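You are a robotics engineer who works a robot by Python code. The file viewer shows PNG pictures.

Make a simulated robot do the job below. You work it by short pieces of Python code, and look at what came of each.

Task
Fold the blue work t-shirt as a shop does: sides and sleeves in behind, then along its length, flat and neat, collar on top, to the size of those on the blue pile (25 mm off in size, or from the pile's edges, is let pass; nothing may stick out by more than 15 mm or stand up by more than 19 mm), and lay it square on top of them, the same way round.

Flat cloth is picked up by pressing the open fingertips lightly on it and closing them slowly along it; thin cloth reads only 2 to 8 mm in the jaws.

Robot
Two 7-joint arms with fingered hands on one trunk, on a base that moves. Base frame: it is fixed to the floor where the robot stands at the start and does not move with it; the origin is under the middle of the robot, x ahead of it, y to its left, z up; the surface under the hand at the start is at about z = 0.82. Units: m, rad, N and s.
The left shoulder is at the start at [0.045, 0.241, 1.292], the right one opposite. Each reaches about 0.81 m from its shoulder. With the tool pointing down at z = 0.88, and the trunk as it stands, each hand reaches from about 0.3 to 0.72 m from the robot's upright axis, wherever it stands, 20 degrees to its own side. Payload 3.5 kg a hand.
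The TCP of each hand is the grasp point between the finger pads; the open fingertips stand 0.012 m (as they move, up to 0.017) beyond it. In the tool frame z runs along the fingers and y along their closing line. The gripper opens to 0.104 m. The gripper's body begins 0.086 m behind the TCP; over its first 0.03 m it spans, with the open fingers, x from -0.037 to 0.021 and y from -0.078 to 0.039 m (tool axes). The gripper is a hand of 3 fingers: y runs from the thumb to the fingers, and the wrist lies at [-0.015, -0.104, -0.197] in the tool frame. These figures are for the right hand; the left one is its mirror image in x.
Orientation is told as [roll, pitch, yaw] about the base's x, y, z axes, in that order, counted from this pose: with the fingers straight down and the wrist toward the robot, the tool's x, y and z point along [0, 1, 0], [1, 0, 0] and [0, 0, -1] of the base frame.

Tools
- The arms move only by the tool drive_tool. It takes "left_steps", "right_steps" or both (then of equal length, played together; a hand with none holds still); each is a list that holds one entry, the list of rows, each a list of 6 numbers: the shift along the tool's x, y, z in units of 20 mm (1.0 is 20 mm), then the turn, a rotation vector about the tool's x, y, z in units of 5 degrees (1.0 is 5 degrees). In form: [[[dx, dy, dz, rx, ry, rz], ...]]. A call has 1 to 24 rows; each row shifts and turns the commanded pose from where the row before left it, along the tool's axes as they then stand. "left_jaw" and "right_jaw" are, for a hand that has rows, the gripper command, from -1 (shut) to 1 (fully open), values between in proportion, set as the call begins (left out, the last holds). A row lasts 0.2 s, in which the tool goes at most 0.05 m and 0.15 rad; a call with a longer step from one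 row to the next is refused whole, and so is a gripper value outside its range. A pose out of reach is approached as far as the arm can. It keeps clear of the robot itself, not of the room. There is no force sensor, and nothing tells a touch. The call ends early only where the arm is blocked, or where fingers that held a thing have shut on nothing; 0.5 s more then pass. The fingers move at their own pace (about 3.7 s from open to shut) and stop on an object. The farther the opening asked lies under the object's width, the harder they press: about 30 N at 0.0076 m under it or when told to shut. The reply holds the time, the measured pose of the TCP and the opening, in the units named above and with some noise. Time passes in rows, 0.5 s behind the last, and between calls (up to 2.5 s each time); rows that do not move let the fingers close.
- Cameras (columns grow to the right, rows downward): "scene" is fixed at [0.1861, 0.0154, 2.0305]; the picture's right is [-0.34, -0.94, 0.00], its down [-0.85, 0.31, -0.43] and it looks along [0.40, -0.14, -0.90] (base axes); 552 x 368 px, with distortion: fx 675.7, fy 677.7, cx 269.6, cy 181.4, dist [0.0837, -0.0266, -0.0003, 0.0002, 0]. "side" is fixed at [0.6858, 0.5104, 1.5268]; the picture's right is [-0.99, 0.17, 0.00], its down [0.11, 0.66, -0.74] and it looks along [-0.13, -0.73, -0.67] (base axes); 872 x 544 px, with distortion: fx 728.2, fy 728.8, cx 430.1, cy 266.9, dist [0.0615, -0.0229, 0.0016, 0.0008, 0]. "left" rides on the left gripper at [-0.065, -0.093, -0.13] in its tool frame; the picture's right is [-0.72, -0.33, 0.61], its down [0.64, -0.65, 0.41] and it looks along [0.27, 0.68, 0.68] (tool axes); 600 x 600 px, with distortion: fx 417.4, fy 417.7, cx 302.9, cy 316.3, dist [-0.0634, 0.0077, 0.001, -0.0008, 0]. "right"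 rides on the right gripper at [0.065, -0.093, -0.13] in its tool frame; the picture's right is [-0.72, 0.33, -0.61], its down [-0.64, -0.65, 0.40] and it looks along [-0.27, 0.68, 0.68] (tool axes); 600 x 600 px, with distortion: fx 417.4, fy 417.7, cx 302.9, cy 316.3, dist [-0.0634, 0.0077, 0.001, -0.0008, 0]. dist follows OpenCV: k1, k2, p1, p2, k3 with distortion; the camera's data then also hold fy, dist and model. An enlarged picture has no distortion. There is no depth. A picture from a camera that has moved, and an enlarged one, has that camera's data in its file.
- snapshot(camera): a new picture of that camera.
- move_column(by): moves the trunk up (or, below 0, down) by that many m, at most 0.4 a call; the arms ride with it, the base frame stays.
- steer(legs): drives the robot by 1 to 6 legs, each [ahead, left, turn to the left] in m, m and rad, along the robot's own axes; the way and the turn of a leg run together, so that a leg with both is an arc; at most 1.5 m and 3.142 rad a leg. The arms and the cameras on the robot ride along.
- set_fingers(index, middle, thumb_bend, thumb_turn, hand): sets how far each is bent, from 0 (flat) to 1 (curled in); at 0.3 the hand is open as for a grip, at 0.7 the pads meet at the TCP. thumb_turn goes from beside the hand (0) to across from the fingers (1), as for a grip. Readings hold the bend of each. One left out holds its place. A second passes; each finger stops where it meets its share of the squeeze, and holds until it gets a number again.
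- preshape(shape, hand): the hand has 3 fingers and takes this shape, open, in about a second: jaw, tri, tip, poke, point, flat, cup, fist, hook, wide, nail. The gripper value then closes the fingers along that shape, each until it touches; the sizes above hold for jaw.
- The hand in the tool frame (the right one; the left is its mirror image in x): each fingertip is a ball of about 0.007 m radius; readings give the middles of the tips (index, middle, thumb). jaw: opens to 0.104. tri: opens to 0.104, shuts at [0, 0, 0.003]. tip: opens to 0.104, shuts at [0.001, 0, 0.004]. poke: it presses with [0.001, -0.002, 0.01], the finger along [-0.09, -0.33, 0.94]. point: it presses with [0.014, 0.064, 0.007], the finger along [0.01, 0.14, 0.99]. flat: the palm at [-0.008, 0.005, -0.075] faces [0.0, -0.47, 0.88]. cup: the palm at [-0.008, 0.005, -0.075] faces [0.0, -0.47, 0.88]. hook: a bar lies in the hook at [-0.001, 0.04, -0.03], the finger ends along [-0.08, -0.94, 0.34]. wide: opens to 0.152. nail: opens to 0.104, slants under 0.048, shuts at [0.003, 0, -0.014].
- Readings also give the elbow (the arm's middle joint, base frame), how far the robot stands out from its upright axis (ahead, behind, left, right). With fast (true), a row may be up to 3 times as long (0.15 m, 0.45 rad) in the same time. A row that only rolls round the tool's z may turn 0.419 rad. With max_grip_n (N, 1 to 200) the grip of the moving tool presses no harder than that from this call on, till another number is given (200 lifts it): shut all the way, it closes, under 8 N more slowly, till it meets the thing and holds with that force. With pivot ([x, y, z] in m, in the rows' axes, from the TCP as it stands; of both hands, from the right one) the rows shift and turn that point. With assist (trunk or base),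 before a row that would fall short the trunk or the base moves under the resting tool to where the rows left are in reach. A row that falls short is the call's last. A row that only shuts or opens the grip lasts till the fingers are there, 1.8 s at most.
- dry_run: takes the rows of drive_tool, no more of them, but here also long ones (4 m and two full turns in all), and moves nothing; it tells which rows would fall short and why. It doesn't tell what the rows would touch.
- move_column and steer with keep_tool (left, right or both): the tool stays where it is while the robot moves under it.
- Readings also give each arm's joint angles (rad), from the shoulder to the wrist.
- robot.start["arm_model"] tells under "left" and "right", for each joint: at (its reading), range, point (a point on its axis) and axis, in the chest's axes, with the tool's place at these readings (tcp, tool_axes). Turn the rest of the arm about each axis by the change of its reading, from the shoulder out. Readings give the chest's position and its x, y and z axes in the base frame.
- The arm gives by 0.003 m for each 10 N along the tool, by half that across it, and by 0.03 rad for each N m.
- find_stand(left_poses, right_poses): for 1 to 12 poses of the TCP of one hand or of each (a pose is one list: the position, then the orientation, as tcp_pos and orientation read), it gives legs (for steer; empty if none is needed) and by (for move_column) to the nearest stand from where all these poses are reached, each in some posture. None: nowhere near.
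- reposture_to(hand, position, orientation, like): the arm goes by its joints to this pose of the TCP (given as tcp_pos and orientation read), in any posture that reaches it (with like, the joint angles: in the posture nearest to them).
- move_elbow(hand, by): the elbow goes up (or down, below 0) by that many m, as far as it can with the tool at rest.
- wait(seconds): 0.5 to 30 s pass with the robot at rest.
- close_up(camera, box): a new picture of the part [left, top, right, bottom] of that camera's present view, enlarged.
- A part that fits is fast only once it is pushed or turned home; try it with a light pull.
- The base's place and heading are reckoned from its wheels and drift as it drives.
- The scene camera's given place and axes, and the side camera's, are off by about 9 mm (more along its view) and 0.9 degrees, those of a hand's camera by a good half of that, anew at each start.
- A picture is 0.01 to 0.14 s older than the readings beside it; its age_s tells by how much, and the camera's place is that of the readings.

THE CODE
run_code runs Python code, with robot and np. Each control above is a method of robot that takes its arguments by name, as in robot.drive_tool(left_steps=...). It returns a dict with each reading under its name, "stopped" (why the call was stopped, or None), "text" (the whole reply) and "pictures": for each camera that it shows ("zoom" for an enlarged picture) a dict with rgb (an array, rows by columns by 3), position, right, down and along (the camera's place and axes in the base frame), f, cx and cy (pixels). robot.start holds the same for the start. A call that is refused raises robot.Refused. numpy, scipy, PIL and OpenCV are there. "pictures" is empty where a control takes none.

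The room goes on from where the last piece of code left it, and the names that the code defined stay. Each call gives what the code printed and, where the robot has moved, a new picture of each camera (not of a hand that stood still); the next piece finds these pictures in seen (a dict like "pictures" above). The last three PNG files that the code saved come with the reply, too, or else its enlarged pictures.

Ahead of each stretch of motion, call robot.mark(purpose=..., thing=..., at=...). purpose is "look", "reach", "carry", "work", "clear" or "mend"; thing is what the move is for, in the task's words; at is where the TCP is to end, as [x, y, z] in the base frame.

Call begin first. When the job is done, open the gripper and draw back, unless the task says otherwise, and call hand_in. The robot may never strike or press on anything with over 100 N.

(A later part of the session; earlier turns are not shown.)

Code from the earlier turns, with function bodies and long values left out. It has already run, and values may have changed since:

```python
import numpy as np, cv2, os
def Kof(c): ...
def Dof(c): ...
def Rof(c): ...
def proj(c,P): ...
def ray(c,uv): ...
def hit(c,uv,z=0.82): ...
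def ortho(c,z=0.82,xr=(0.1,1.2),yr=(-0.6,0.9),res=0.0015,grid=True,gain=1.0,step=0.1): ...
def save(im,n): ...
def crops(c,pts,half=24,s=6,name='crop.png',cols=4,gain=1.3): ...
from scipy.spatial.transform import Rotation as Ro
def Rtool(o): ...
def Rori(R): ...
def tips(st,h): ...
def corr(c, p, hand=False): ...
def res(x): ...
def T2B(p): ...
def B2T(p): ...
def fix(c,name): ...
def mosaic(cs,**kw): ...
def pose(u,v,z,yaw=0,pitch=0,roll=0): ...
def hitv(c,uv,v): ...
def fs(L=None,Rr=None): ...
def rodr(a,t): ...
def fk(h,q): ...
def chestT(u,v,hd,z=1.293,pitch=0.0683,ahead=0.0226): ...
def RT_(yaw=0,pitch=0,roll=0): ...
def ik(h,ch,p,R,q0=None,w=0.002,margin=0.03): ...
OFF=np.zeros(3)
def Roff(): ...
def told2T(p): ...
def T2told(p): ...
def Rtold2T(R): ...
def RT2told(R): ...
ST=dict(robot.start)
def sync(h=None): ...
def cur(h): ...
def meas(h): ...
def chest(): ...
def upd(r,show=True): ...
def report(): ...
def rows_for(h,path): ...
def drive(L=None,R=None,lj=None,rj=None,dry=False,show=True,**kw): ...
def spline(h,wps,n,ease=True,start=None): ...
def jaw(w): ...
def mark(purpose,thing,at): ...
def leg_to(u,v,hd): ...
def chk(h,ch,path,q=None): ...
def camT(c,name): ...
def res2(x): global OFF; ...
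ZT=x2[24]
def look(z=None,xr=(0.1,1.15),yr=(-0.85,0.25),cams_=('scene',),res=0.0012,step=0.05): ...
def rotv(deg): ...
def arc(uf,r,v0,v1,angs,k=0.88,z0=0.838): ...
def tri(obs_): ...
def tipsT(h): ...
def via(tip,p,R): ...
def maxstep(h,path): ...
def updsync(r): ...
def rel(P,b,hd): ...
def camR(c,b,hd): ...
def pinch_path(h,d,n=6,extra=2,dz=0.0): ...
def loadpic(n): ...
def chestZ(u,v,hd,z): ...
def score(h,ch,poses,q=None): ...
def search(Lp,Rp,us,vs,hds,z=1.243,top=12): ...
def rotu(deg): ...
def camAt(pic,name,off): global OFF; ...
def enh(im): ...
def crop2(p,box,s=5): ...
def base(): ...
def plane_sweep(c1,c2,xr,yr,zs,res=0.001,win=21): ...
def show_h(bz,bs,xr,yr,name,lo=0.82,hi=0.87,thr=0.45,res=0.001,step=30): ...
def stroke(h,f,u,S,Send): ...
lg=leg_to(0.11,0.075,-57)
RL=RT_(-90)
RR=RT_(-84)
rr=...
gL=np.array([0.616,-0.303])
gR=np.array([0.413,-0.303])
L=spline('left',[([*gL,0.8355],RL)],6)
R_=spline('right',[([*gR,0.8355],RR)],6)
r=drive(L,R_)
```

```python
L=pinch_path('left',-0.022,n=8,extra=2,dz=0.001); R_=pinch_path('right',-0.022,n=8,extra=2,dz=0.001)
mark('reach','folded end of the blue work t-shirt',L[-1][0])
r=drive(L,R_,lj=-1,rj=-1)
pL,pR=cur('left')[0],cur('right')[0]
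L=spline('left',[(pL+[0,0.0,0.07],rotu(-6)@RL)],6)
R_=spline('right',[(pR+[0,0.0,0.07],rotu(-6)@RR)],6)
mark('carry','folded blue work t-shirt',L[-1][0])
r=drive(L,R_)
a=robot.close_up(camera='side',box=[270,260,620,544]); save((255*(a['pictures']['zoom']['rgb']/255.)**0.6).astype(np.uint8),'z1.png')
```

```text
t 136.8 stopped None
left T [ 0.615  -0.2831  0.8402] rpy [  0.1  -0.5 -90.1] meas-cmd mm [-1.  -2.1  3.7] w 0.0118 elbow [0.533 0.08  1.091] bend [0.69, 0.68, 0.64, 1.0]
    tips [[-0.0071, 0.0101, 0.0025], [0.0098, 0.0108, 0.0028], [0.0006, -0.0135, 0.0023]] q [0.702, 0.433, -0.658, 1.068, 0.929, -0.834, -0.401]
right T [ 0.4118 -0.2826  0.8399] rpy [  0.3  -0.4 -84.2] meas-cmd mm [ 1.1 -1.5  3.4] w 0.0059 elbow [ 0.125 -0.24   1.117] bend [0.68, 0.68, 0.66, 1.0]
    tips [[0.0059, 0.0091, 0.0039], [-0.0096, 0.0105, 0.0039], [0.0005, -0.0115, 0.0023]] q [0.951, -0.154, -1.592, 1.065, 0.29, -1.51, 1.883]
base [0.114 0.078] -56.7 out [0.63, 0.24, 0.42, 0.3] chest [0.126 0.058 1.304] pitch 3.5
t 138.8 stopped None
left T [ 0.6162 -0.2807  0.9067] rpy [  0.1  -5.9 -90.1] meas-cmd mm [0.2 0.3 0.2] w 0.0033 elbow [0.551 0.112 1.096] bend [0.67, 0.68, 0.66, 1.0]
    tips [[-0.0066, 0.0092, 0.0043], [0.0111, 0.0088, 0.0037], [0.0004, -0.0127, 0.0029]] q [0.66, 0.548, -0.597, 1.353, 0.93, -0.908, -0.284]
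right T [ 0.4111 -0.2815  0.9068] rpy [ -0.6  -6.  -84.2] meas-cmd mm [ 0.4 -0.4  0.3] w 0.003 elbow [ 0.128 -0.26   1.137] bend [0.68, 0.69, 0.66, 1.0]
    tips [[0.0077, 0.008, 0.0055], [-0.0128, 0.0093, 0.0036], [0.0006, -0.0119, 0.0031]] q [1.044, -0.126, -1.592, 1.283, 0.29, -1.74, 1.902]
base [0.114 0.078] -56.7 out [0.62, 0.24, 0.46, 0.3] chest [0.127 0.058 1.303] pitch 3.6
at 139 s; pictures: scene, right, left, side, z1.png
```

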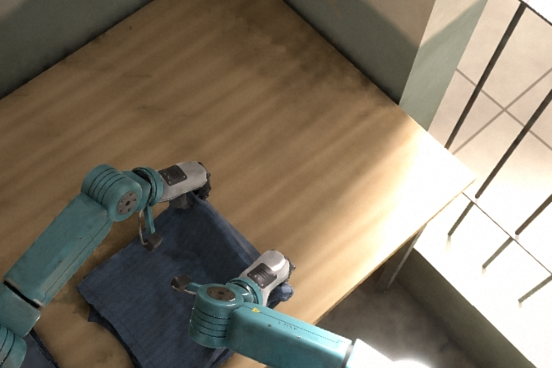

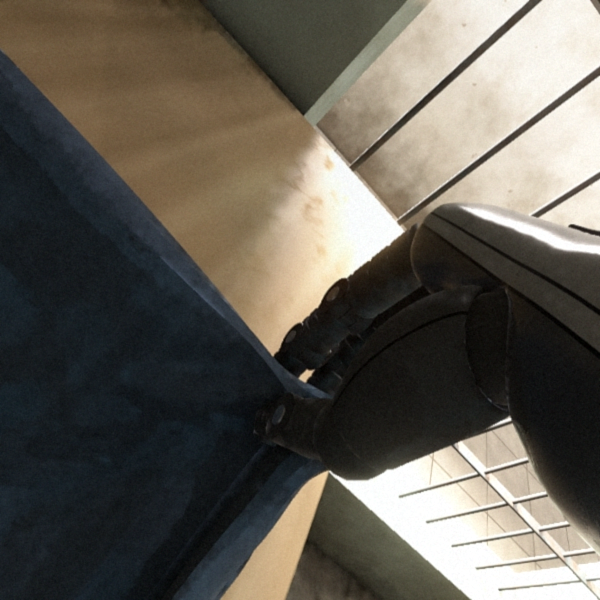

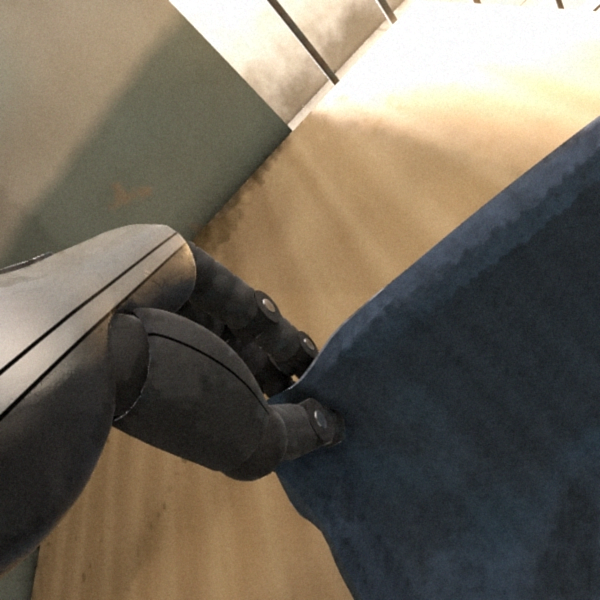

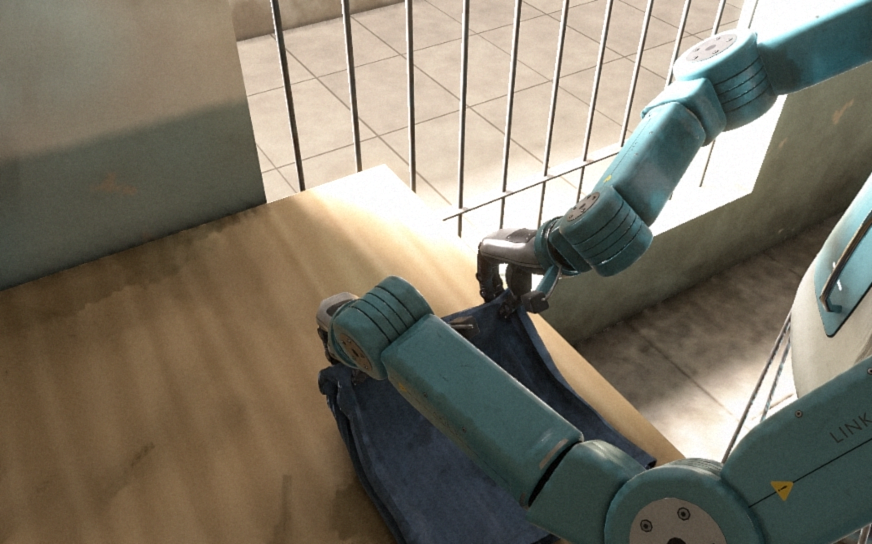

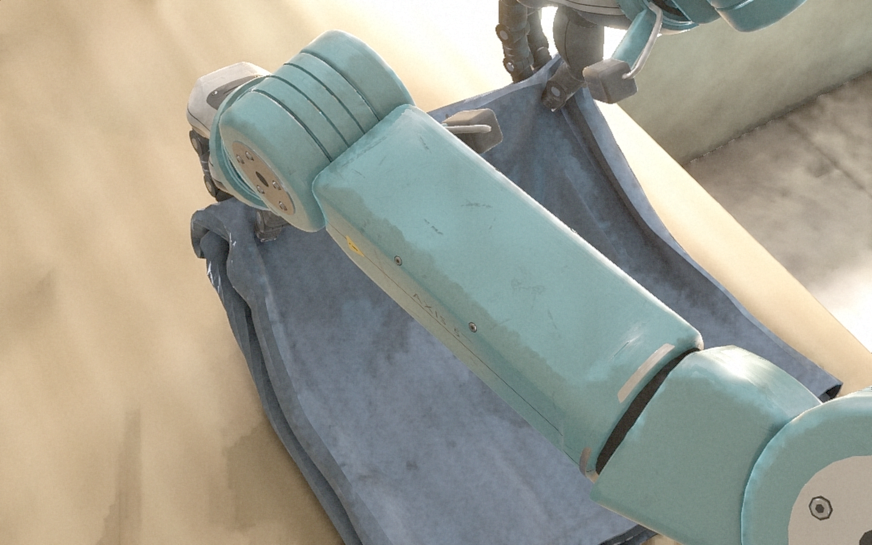

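```python
mark('carry','folded blue work t-shirt',[0.616,-0.281,1.05])
r=robot.move_column(by=0.145); updsync(r)
def pair(mid,ang,pitch,half=0.1025):
    Rz=Ro.from_euler('z',np.radians(ang)).as_matrix(); Ry=Ro.from_euler('y',np.radians(pitch)).as_matrix()
    m=np.array(mid,float); d=Rz@np.array([0,half,0])
    return (m+d,Rz@Ry@RT_(0)),(m-d,Rz@Ry@RT_(6))
def pairpath(keys,n,ease=True):
    from scipy.interpolate import PchipInterpolator
    K=np.array(keys,float); d=np.r_[0,np.cumsum(np.maximum(np.linalg.norm(np.diff(K[:,:3],axis=0),axis=1),0.002*np.abs(np.diff(K[:,3:],axis=0)).max(1)))]; d/=d[-1]
    f=PchipInterpolator(d,K); t=np.arange(1,n+1)/n
    if ease: t=0.3*t+0.7*(0.5-0.5*np.cos(np.pi*t))
    P=[pair(k[:3],k[3],k[4]) for k in f(np.clip(t,0,1))]
    return [p[0] for p in P],[p[1] for p in P]
m0=(cur('left')[0]+cur('right')[0])/2; b,hd=base(); print(m0,b,hd)
tgt=b+0.60*np.array([np.cos(np.radians(hd)),np.sin(np.radians(hd)),0]); print(tgt)
keys=[[*m0,-90,-6],[m0[0],m0[1]-0.005,1.13,-89,-22],[m0[0]-0.02,m0[1]-0.04,1.18,-80,-30],[tgt[0],tgt[1],1.195,hd,-30]]
L,R_=pairpath(keys,20)
rr=robot.dry_run(left_steps=[rows_for('left',L)[0]],right_steps=[rows_for('right',R_)[0]]); print(rr['text'][:500],maxstep('left',L),maxstep('right',R_))
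```

```text
t 142.2 stopped None
left T [ 0.6157 -0.2811  1.0508] rpy [  0.   -5.9 -90.1] meas-cmd mm [0. 0. 0.] w 0.0007 elbow [0.534 0.106 1.241] bend [0.68, 0.69, 0.66, 1.0]
    tips [[-0.007, 0.0079, 0.0056], [0.0085, 0.0074, 0.0037], [-0.0013, -0.0148, 0.0033]] q [0.646, 0.48, -0.55, 1.244, 0.925, -0.922, -0.368]
right T [ 0.4112 -0.2806  1.051 ] rpy [ -0.6  -6.  -84.2] meas-cmd mm [0. 0. 0.] w 0.003 elbow [ 0.125 -0.244  1.29 ] bend [0.68, 0.69, 0.66, 1.0]
    tips [[0.0077, 0.008, 0.0055], [-0.0128, 0.0093, 0.0036], [0.0006, -0.0119, 0.0031]] q [1.023, -0.145, -1.6, 1.204, 0.319, -1.681, 1.887]
base [0.114 0.078] -56.7 out [0.62, 0.24, 0.44, 0.3] chest [0.118 0.073 1.448] pitch 0.8
[ 0.51346337 -0.28086339  1.0509    ] [0.11421791 0.07772862 0.        ] -56.686826529251235
[ 0.44374689 -0.42368004  0.        ]
every row is in reach
left fingertips at the last pose, as now bent (base frame): [[0.628, -0.155, 1.195], [0.636, -0.143, 1.196], [0.615, -0.139, 1.186]]
right fingertips at the last pose, as now bent (base frame): [[0.518, -0.31, 1.195], [0.509, -0.327, 1.197], [0.499, -0.307, 1.187]] (np.float64(0.0183), np.float64(0.067)) (np.float64(0.0235), np.float64(0.067))
at 142 s; pictures: scene, right, left, side
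```

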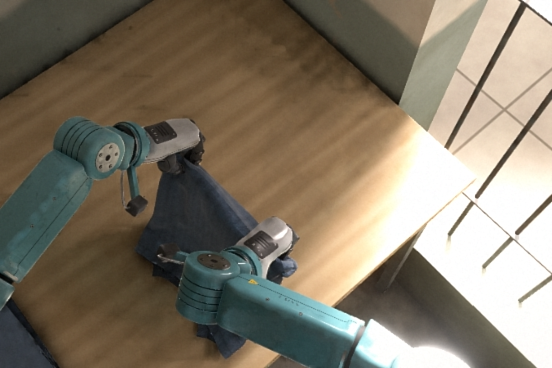

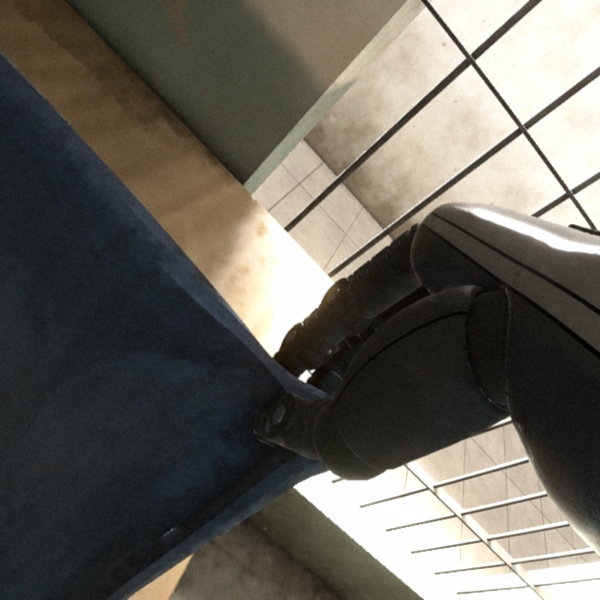

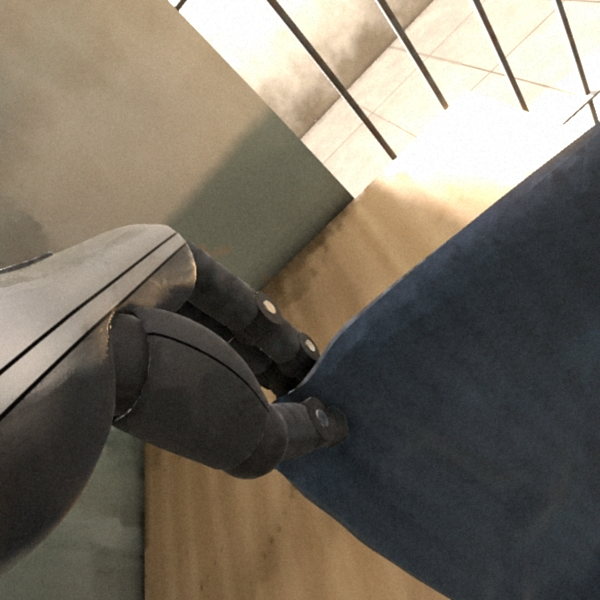

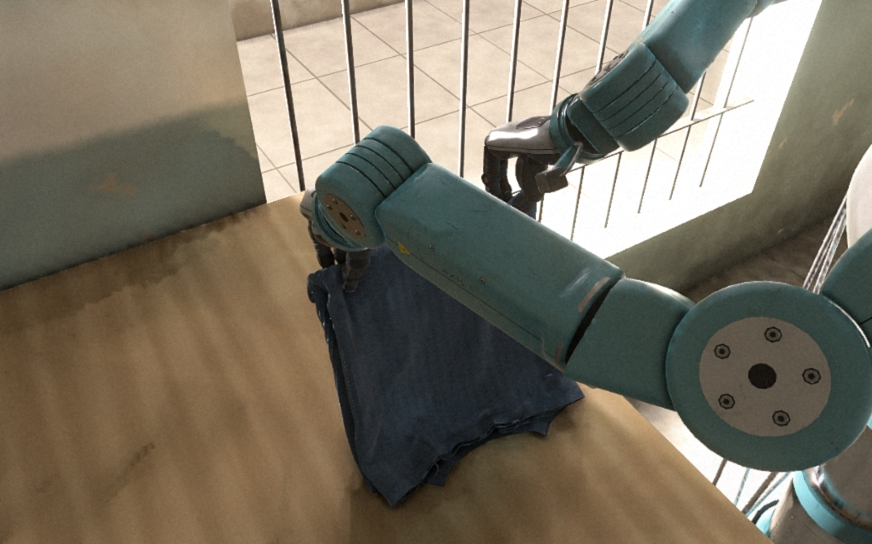

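```python
mark('carry','folded blue work t-shirt',L[-1][0])
L,R_=pairpath(keys,22)
r=drive(L,R_)
a=robot.close_up(camera='side',box=[290,120,640,460]); save((255*(a['pictures']['zoom']['rgb']/255.)**0.6).astype(np.uint8),'z1.png')
```

```text
t 147.3 stopped None
left T [ 0.5301 -0.3678  1.1955] rpy [ -0.1 -29.9 -56.6] meas-cmd mm [ 0.7 -0.4  0.5] w 0.0 elbow [0.439 0.054 1.201] bend [0.68, 0.67, 0.67, 1.0]
    tips [[-0.0069, 0.0065, 0.0047], [0.0096, 0.0093, 0.0044], [0.0019, -0.0129, 0.0028]] q [0.541, 0.108, -0.531, 1.696, -0.258, -1.098, 0.614]
right T [ 0.3593 -0.4807  1.1954] rpy [ -3.8 -29.7 -49.4] meas-cmd mm [ 1.2 -0.8  0.4] w 0.0015 elbow [-0.037 -0.369  1.374] bend [0.66, 0.69, 0.67, 1.0]
    tips [[0.0058, 0.0093, 0.005], [-0.0095, 0.0083, 0.004], [0.0029, -0.0109, 0.0034]] q [1.318, 0.545, -1.656, 1.705, 0.101, -1.093, 1.513]
base [0.114 0.078] -56.7 out [0.63, 0.24, 0.32, 0.44] chest [0.118 0.073 1.449] pitch 0.8
at 148 s; pictures: scene, right, left, side, z1.png
```

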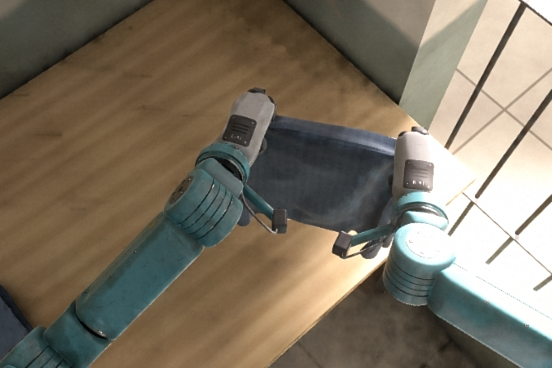

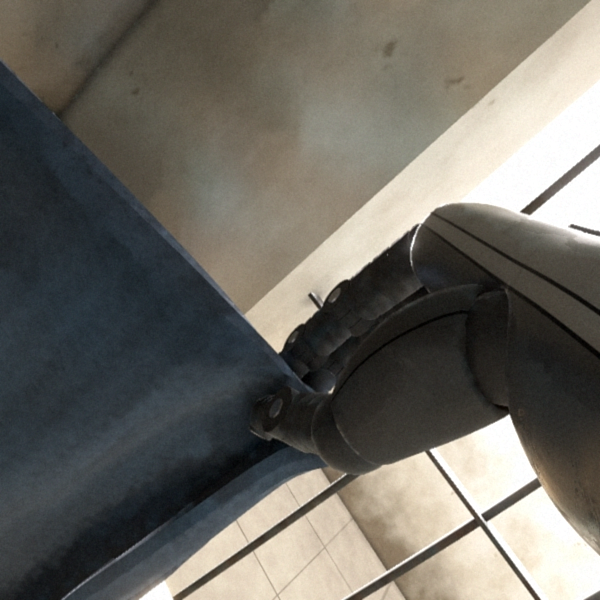

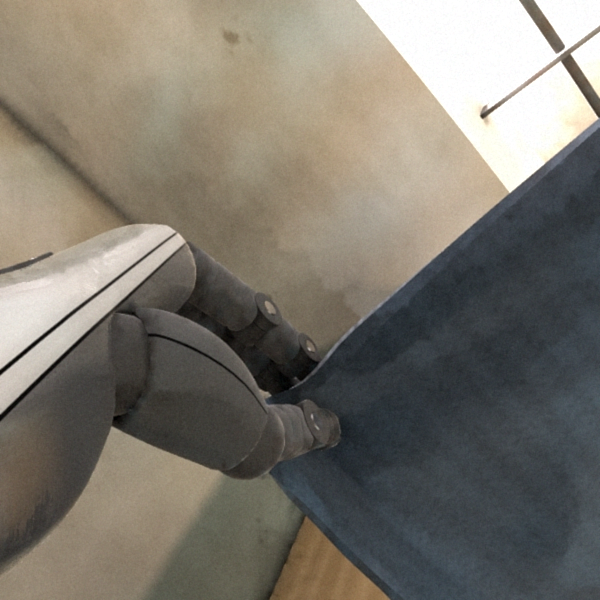

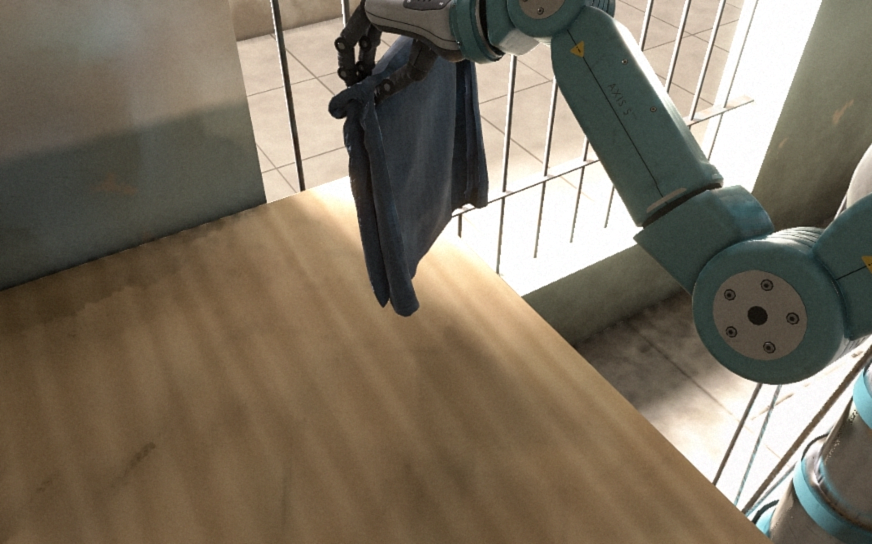

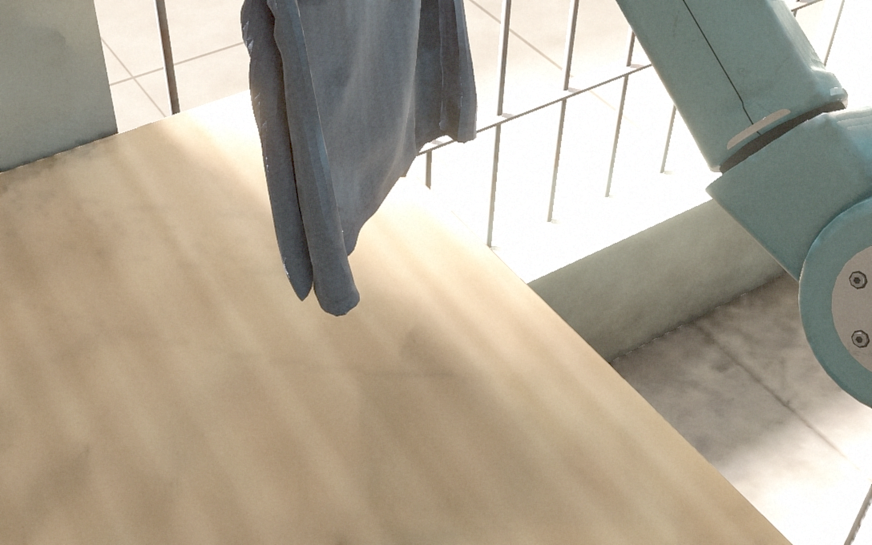

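```python
a=robot.close_up(camera='scene',box=[215,90,435,280]); save((255*(a['pictures']['zoom']['rgb']/255.)**0.6).astype(np.uint8),'z1.png'); Zc=camT(a['pictures']['zoom'],'scene')
a=robot.close_up(camera='side',box=[310,20,510,330]); save((255*(a['pictures']['zoom']['rgb']/255.)**0.6).astype(np.uint8),'z2.png'); Zs=camT(a['pictures']['zoom'],'side')
cd=camT(seen['side'],'side'); mid=(cur('left')[0]+cur('right')[0])/2; Rz=Ro.from_euler('z',np.radians(hd)).as_matrix()
for n,uv,lat in (('hem L',(410,314),0.13),('shoulder L',(383,306),0.135),('hem R',(485,206),-0.13)):
    d=Rz.T@ray(cd,uv)[0]; p=Rz.T@(np.array(cd['position'])-mid); print(n,np.round(p+d*(lat-p[1])/d[1],3))
```

```text
hem L [-0.054  0.13  -0.273]
shoulder L [-0.021  0.135 -0.269]
hem R [-0.048 -0.13  -0.292]
at 148 s; pictures: z1.png, z2.png
```

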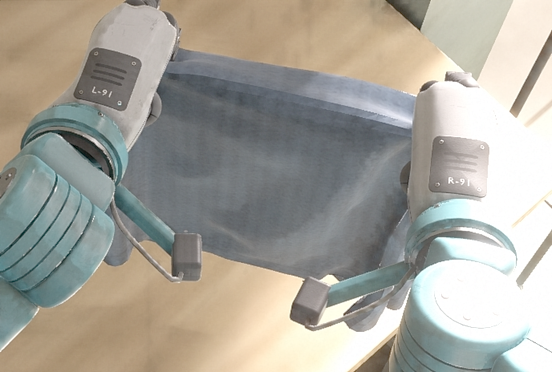

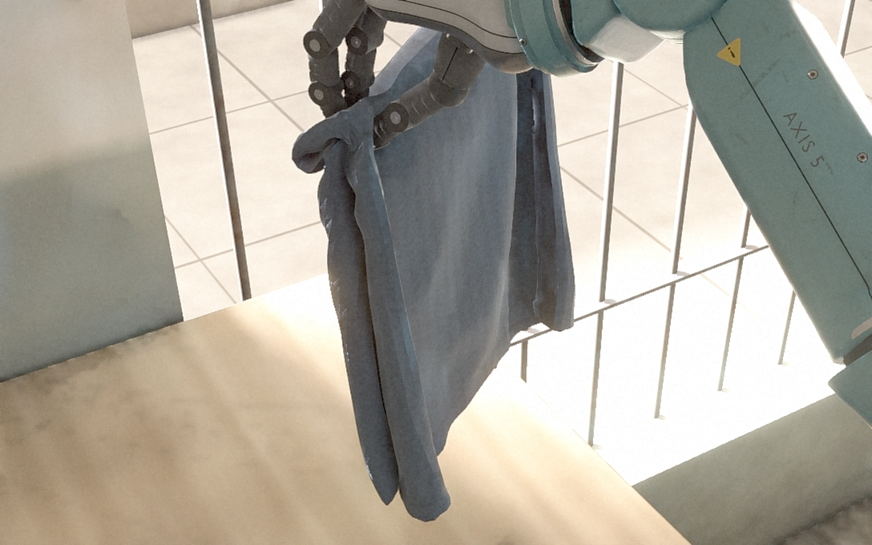

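```python
def rotz(deg): return Ro.from_euler('z',np.radians(deg)).as_matrix()
lat=rotz(hd)@np.array([0,1,0.])
(pl,Rl),(pr_,Rr)=cur('left'),cur('right')
L=spline('left',[(pl+0.002*lat,rotz(-24)@Rl)],7); R_=spline('right',[(pr_-0.002*lat,rotz(24)@Rr)],7)
rr=robot.dry_run(left_steps=[rows_for('left',L)[0]],right_steps=[rows_for('right',R_)[0]]); print(rr['text'][:100],maxstep('left',L))
if rr['text'].startswith('every'):
    mark('carry','folded blue work t-shirt',L[-1][0])
    r=drive(L,R_)
    a=robot.close_up(camera='scene',box=[215,90,435,280]); save((255*(a['pictures']['zoom']['rgb']/255.)**0.6).astype(np.uint8),'z1.png')
    a=robot.close_up(camera='side',box=[310,20,510,330]); save((255*(a['pictures']['zoom']['rgb']/255.)**0.6).astype(np.uint8),'z2.png')
```

```text
every row is in reach
left fingertips at the last pose, as now bent (base frame): [[0.624, -0.153, 1 (np.float64(0.0004), np.float64(0.082))
t 150.2 stopped None
left T [ 0.5319 -0.3669  1.1953] rpy [  0.  -30.  -80.3] meas-cmd mm [ 0.8 -0.6  0.3] w 0.0 elbow [0.515 0.09  1.231] bend [0.68, 0.68, 0.67, 1.0]
    tips [[-0.0059, 0.0066, 0.0057], [0.01, 0.008, 0.0046], [0.0003, -0.0116, 0.0036]] q [0.635, 0.393, -0.607, 1.669, 0.386, -0.817, 0.302]
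right T [ 0.3572 -0.4822  1.1947] rpy [ -3.7 -29.8 -25.3] meas-cmd mm [ 0.8 -1.1 -0.3] w 0.0007 elbow [-0.081 -0.374  1.393] bend [0.65, 0.7, 0.68, 0.99]
    tips [[0.006, 0.01, 0.005], [-0.009, 0.0076, 0.0041], [0.0047, -0.0115, 0.0027]] q [1.375, 0.696, -1.719, 1.644, 0.173, -0.487, 1.318]
base [0.114 0.078] -56.7 out [0.64, 0.24, 0.41, 0.48] chest [0.117 0.073 1.449] pitch 0.8
at 151 s; pictures: scene, right, left, side, z1.png, z2.png
```

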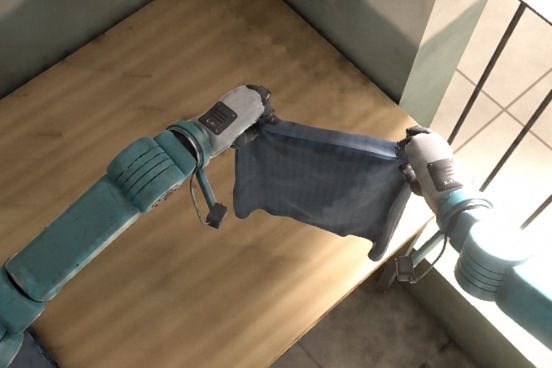

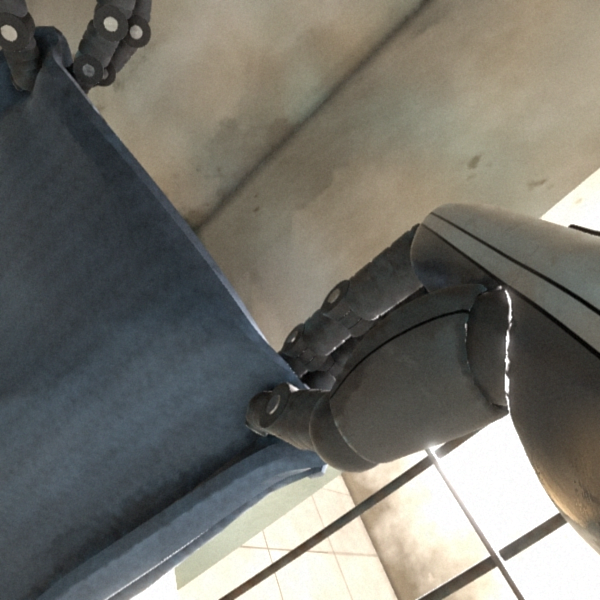

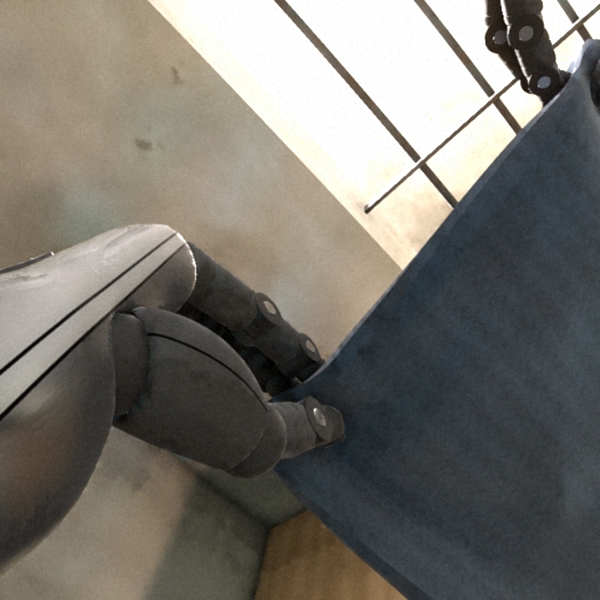

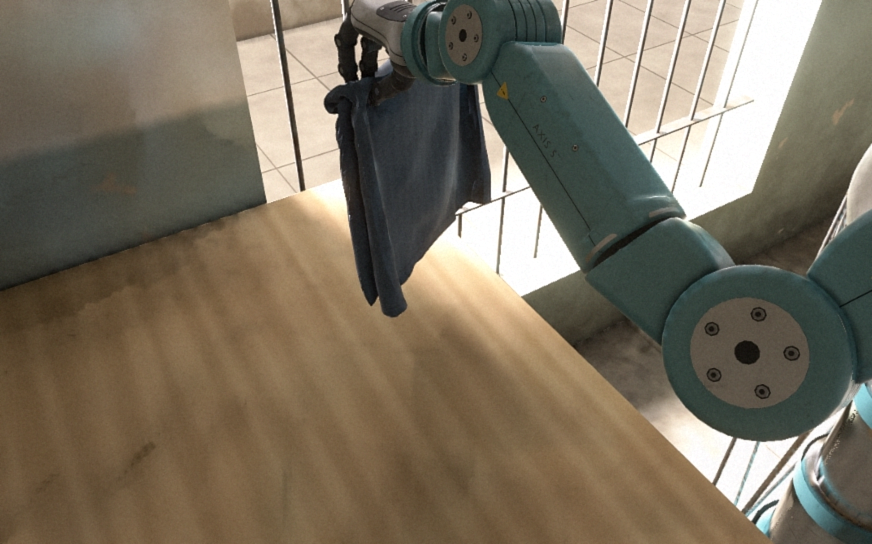

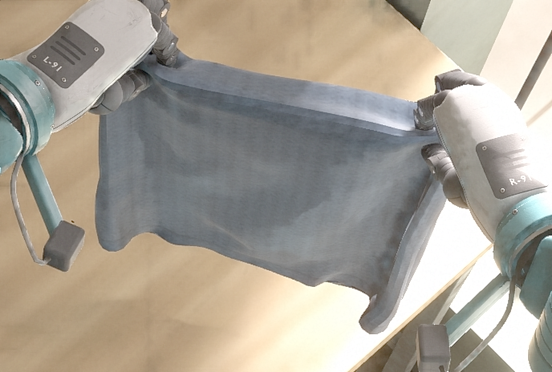

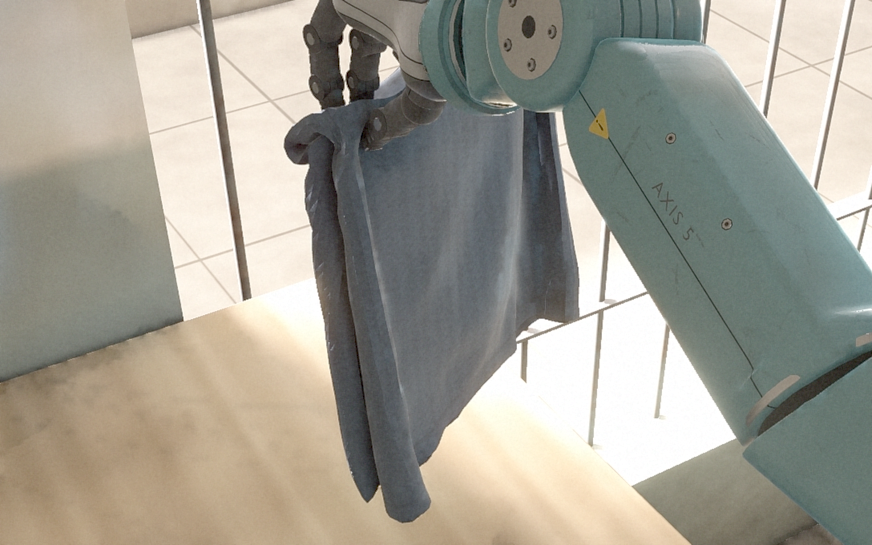

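```python
lg=leg_to(0.105,0.196,1.0); print(lg)
mark('carry','folded blue work t-shirt',[0.705,0.31,1.195])
r=robot.steer(legs=[lg]); updsync(r)
```

```text
[-0.06614893915270366, 0.1046374414583311, 1.006825057962247]
t 154.1 stopped None
left T [0.7069 0.2976 1.1952] rpy [  0. -30. -24.] meas-cmd mm [0. 0. 0.] w 0.0 elbow [0.317 0.536 1.231] bend [0.69, 0.68, 0.67, 1.0]
    tips [[-0.006, 0.0045, 0.0054], [0.0081, 0.008, 0.0049], [0.005, -0.0129, 0.0026]] q [0.634, 0.393, -0.606, 1.669, 0.386, -0.817, 0.302]
right T [0.7058 0.0886 1.1948] rpy [ -3.7 -29.9  30.9] meas-cmd mm [0. 0. 0.] w 0.0004 elbow [ 0.372 -0.216  1.393] bend [0.65, 0.71, 0.68, 0.98]
    tips [[0.006, 0.01, 0.005], [-0.0097, 0.0058, 0.0028], [0.0092, -0.0091, 0.0032]] q [1.375, 0.696, -1.719, 1.644, 0.171, -0.489, 1.318]
base [0.106 0.196] -0.2 out [0.63, 0.24, 0.41, 0.48] chest [0.111 0.196 1.449] pitch 0.8
at 154 s; pictures: scene, right, left, side
```

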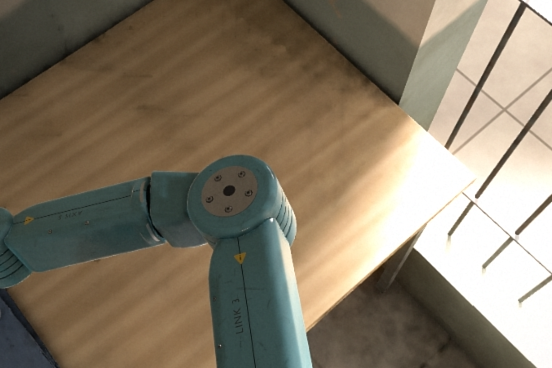

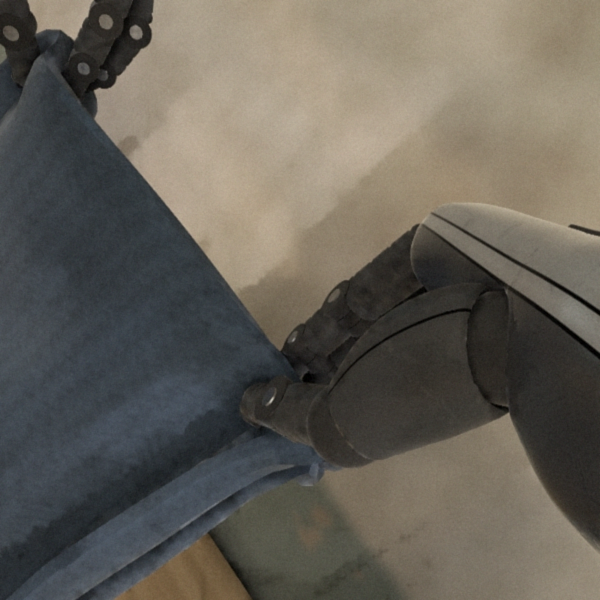

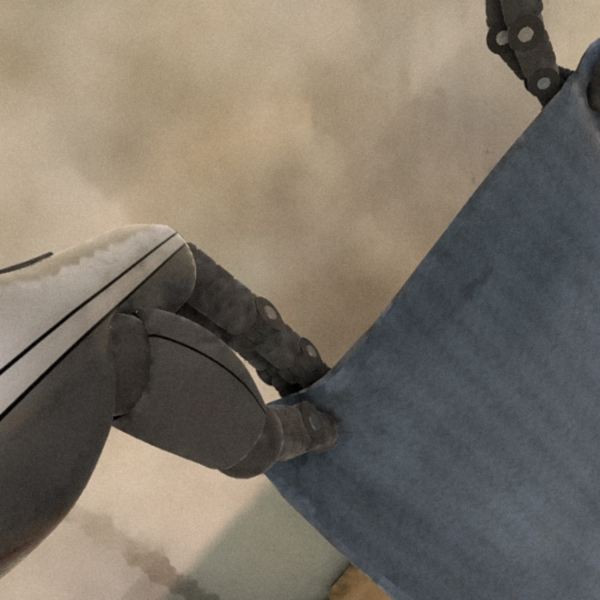

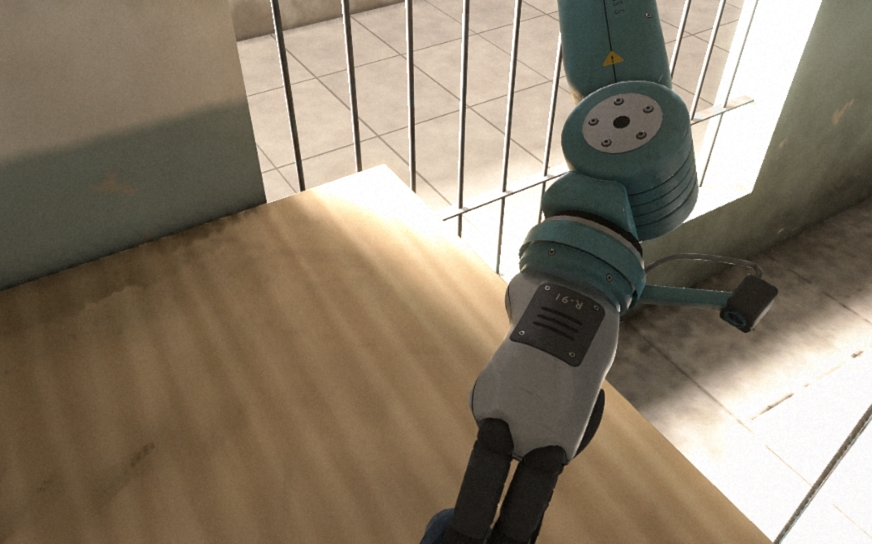

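```python
cd,cs,cr,cl=[camT(seen[k],k) for k in ('side','scene','right','left')]
ch=chest(); _,_,pts,axs=fk('right',np.array(ST['right_joint angles'])); pts=pts@ch[1].T+ch[0]; axs=axs@ch[1].T
print('tcp model',fk('right',np.array(ST['right_joint angles']))[0]@ch[1].T+ch[0],meas('right')[0])
print('hand cam in side',proj(cd,cr['position']))
def line_dist(c,uv,P,a):
    d=ray(c,uv)[0]; o=np.array(c['position']); n=np.cross(d,a); n/=np.linalg.norm(n)
    s=np.linalg.lstsq(np.c_[d,-a],P-o,rcond=None)[0]; return np.round(n,2),round(float(n@(o-P)),4),np.round(s[1],3)
print('elbow disc',line_dist(cs,(229.5,190),pts[3],axs[3]),np.round(axs[3],2))
print('wrist disc',line_dist(cd,(621,122),pts[5],axs[5]),line_dist(cd,(621,122),pts[6],axs[6]),np.round(axs[5],2))
for s in (-0.05,-0.04,0.04,0.05): print(s,proj(cs,pts[3]+s*axs[3]),proj(cd,pts[5]+s*axs[5]))
print('table far edge',hit(cr,[(210,533),(250,598)],ZT),hit(cl,[(350,562),(328,595)],ZT))
a=robot.close_up(camera='side',box=[700,250,800,350]); Zs=camT(a['pictures']['zoom'],'side'); im=a['pictures']['zoom']['rgb'].copy(); q=proj(Zs,cr['position'])[0]; cv2.circle(im,(int(q[0]),int(q[1])),5,(255,0,0),-1); save((255*(im/255.)**0.6).astype(np.uint8),'z1.png')
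```

```text
tcp model [0.70593643 0.08832611 1.19475411] [0.70584033 0.08864255 1.1948    ]
hand cam in side [[722.25945795 321.43247788]]
elbow disc (array([-0.19, -0.97,  0.17]), -0.0076, np.float64(0.054)) [0.3  0.11 0.95]
wrist disc (array([-0.76,  0.55,  0.35]), -0.0008, np.float64(0.026)) (array([ 0.54, -0.81,  0.24]), 0.0122, np.float64(-0.071)) [0.43 0.01 0.9 ]
-0.05 [[266.40415411 237.28561507]] [[642.20658595 205.28445621]]
-0.04 [[263.82376913 232.85564138]] [[639.91111179 195.55580275]]
0.04 [[240.88922018 193.50536903]] [[618.38226882 103.29146907]]
0.05 [[237.69848184 188.03417253]] [[615.21354232  89.5566168 ]]
table far edge [[ 1.07725214  0.0405364   0.82099483]
 [ 1.07136469 -0.06308694  0.82099483]] [[1.0789606  0.43991343 0.82099483]
 [1.07009336 0.49395744 0.82099483]]
at 156 s; pictures: z1.png
```

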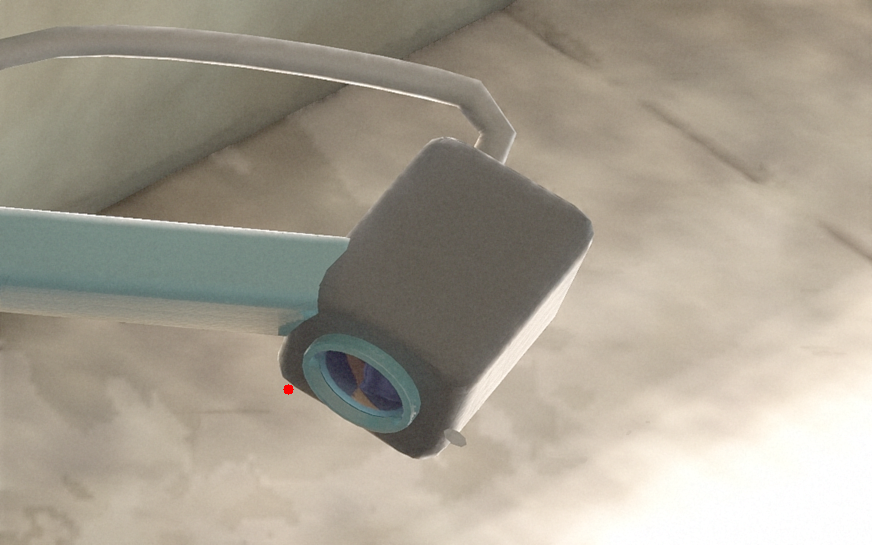

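```python
OFF[1]+=0.004
from scipy.interpolate import PchipInterpolator
def pair2(k):
    u,v,z,ang,pitch,tl,tr,half=k
    Rz=rotz(ang); Ry=rotv(pitch); m=np.array([u,v,z]); d=Rz@np.array([0,half,0])
    return (m+d,Rz@rotz(-tl)@Ry),(m-d,Rz@rotz(tr)@Ry@RT_(6))
def pairpath2(keys,n,e0=True,e1=True):
    K=np.array(keys,float); d=np.r_[0,np.cumsum(np.maximum(np.linalg.norm(np.diff(K[:,:3],axis=0),axis=1),0.002*np.abs(np.diff(K[:,3:7],axis=0)).max(1)))]; d/=d[-1]
    f=PchipInterpolator(d,K); t=np.arange(1,n+1)/n; t=0.4*t+0.6*(0.5-0.5*np.cos(np.pi*t))
    P=[pair2(k) for k in f(np.clip(t,0,1))]
    return [p[0] for p in P],[p[1] for p in P]
m0=(cur('left')[0]+cur('right')[0])/2; print(m0,np.linalg.norm(cur('left')[0]-cur('right')[0])/2)
k0=[*m0,-0.3,-30,24,24,0.1045]
kB=[0.800,0.207,1.185,1,-33,27,34,0.1025]; kC=[0.810,0.208,1.140,1,-35,28,38,0.1025]
kD=[0.735,0.208,1.100,1,-30,28,38,0.1025]; kE=[0.655,0.208,1.040,1,-22,28,38,0.1025]
kF=[0.575,0.208,0.972,1,-22,25,30,0.1025]; kG=[0.520,0.208,0.918,1,-26,20,20,0.1025]; kH=[0.492,0.208,0.888,1,-30,15,12,0.1025]
L1,R1=pairpath2([k0,kB,kC],8); L2,R2=pairpath2([kC,kD,kE,kF,kG,kH],16)
rr=robot.dry_run(left_steps=[rows_for('left',L1+L2)[0]],right_steps=[rows_for('right',R1+R2)[0]]); print(rr['text'][:700],maxstep('left',L1+L2),maxstep('right',R1+R2))
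```

```text
[0.70637402 0.19710856 1.195     ] 0.10446756673724149
left hand would fall short: row 1, 2, 3, 4, 5, 6, 7, 8, 9, 10, 11, 12, 13, 14, 15, 16, 17, 18, 19, 20, 21, 22, 23, 24 (row 1: joint 2 at its end (1 is at the shoulder); short by 0.009 m and 1.902 rad; the last pose is in reach with the trunk moved by -0.5 m; with assist the robot looks for a place from which the rows are in reach)
left fingertips at the last pose, as now bent (base frame): [[0.331, 0.471, 0.889], [0.341, 0.476, 0.895], [0.343, 0.455, 0.893]]
right fingertips at the last pose, as now bent (base frame): [[0.423, 0.29, 0.888], [0.428, 0.275, 0.888], [0.408, 0.281, 0.881]] (np.float64(0.0341), np.float64(3.136)) (np.float64(0.0341), np.float64(0.07))
at 156 s; pictures: scene, side
```

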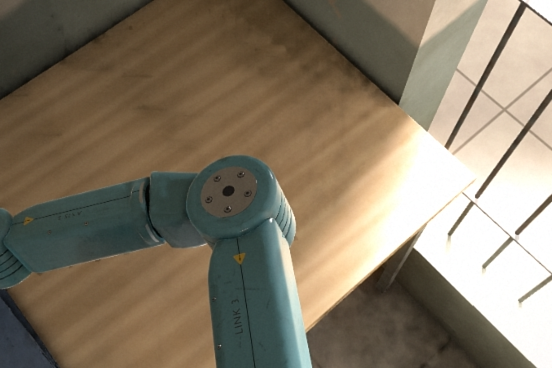

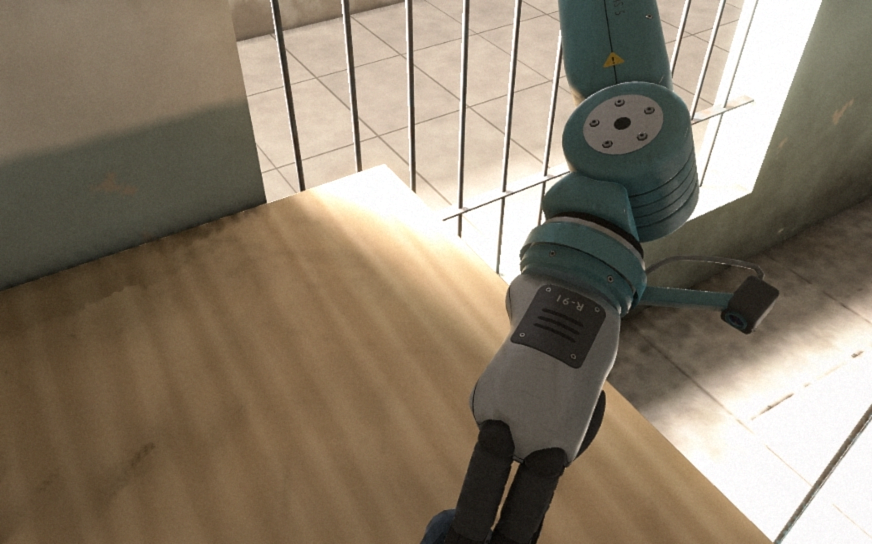

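```python
def pair2(k):
    u,v,z,ang,pitch,tl,tr,half=k
    Rz=rotz(ang); Ry=rotv(pitch); m=np.array([u,v,z]); d=Rz@np.array([0,half,0])
    return (m+d,Rz@rotz(-tl)@Ry@RT_(0)),(m-d,Rz@rotz(tr)@Ry@RT_(6))
L1,R1=pairpath2([k0,kB,kC],8); L2,R2=pairpath2([kC,kD,kE,kF,kG,kH],16)
rr=robot.dry_run(left_steps=[rows_for('left',L1+L2)[0]],right_steps=[rows_for('right',R1+R2)[0]]); print(rr['text'][:700],maxstep('left',L1+L2),maxstep('right',R1+R2))
```

```text
every row is in reach
left fingertips at the last pose, as now bent (base frame): [[0.347, 0.462, 0.886], [0.348, 0.475, 0.888], [0.329, 0.47, 0.879]]
right fingertips at the last pose, as now bent (base frame): [[0.423, 0.29, 0.888], [0.428, 0.275, 0.888], [0.408, 0.281, 0.881]] (np.float64(0.0341), np.float64(0.057)) (np.float64(0.0341), np.float64(0.07))
at 156 s; pictures: scene, side
```

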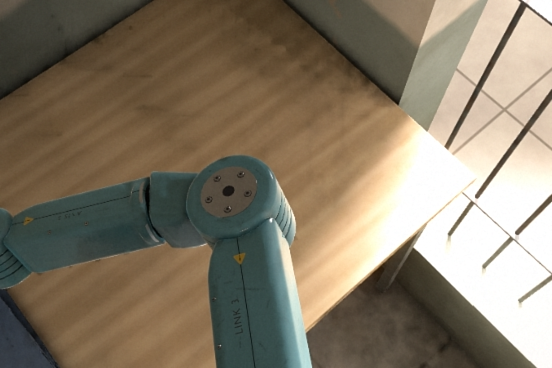

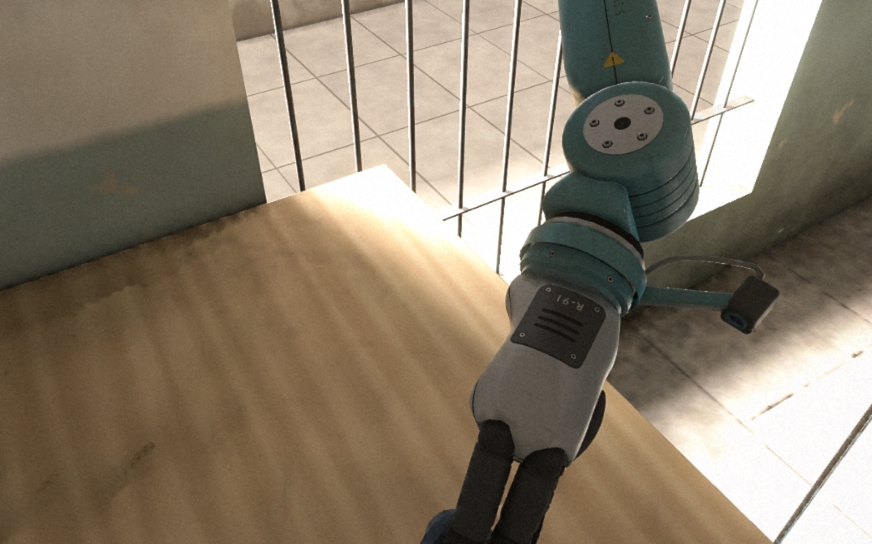

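```python
L1,R1=pairpath2([k0,kB,kC],11); L2,R2=pairpath2([kC,kD,kE],13)
mark('carry','folded blue work t-shirt, onto the blue pile',L2[-1][0])
r=drive(L1+L2,R1+R2)
a=robot.close_up(camera='scene',box=[0,240,130,368]); save((255*(a['pictures']['zoom']['rgb']/255.)**0.6).astype(np.uint8),'z1.png')
```

```text
t 161.0 stopped None
left T [0.6531 0.3106 1.0403] rpy [  0.1 -22.  -27.1] meas-cmd mm [-0.1  0.1  0.3] w 0.0 elbow [0.26  0.533 1.19 ] bend [0.7, 0.68, 0.67, 1.0]
    tips [[-0.006, 0.0045, 0.0054], [0.0076, 0.0076, 0.0058], [0.005, -0.0129, 0.0026]] q [0.391, 0.365, -0.6, 1.515, 0.401, -0.611, 0.117]
right T [0.6569 0.1056 1.0401] rpy [ -2.6 -22.   45.5] meas-cmd mm [0.1 0.  0.1] w 0.0 elbow [ 0.362 -0.187  1.321] bend [0.65, 0.71, 0.69, 0.97]
    tips [[0.0063, 0.0098, 0.0064], [-0.0087, 0.0039, 0.0022], [0.0103, -0.009, 0.0031]] q [1.1, 0.593, -1.714, 1.346, 0.274, -0.11, 0.965]
base [0.106 0.2  ] -0.2 out [0.58, 0.24, 0.41, 0.46] chest [0.111 0.2   1.449] pitch 0.8
at 161 s; pictures: scene, right, left, side, z1.png
```

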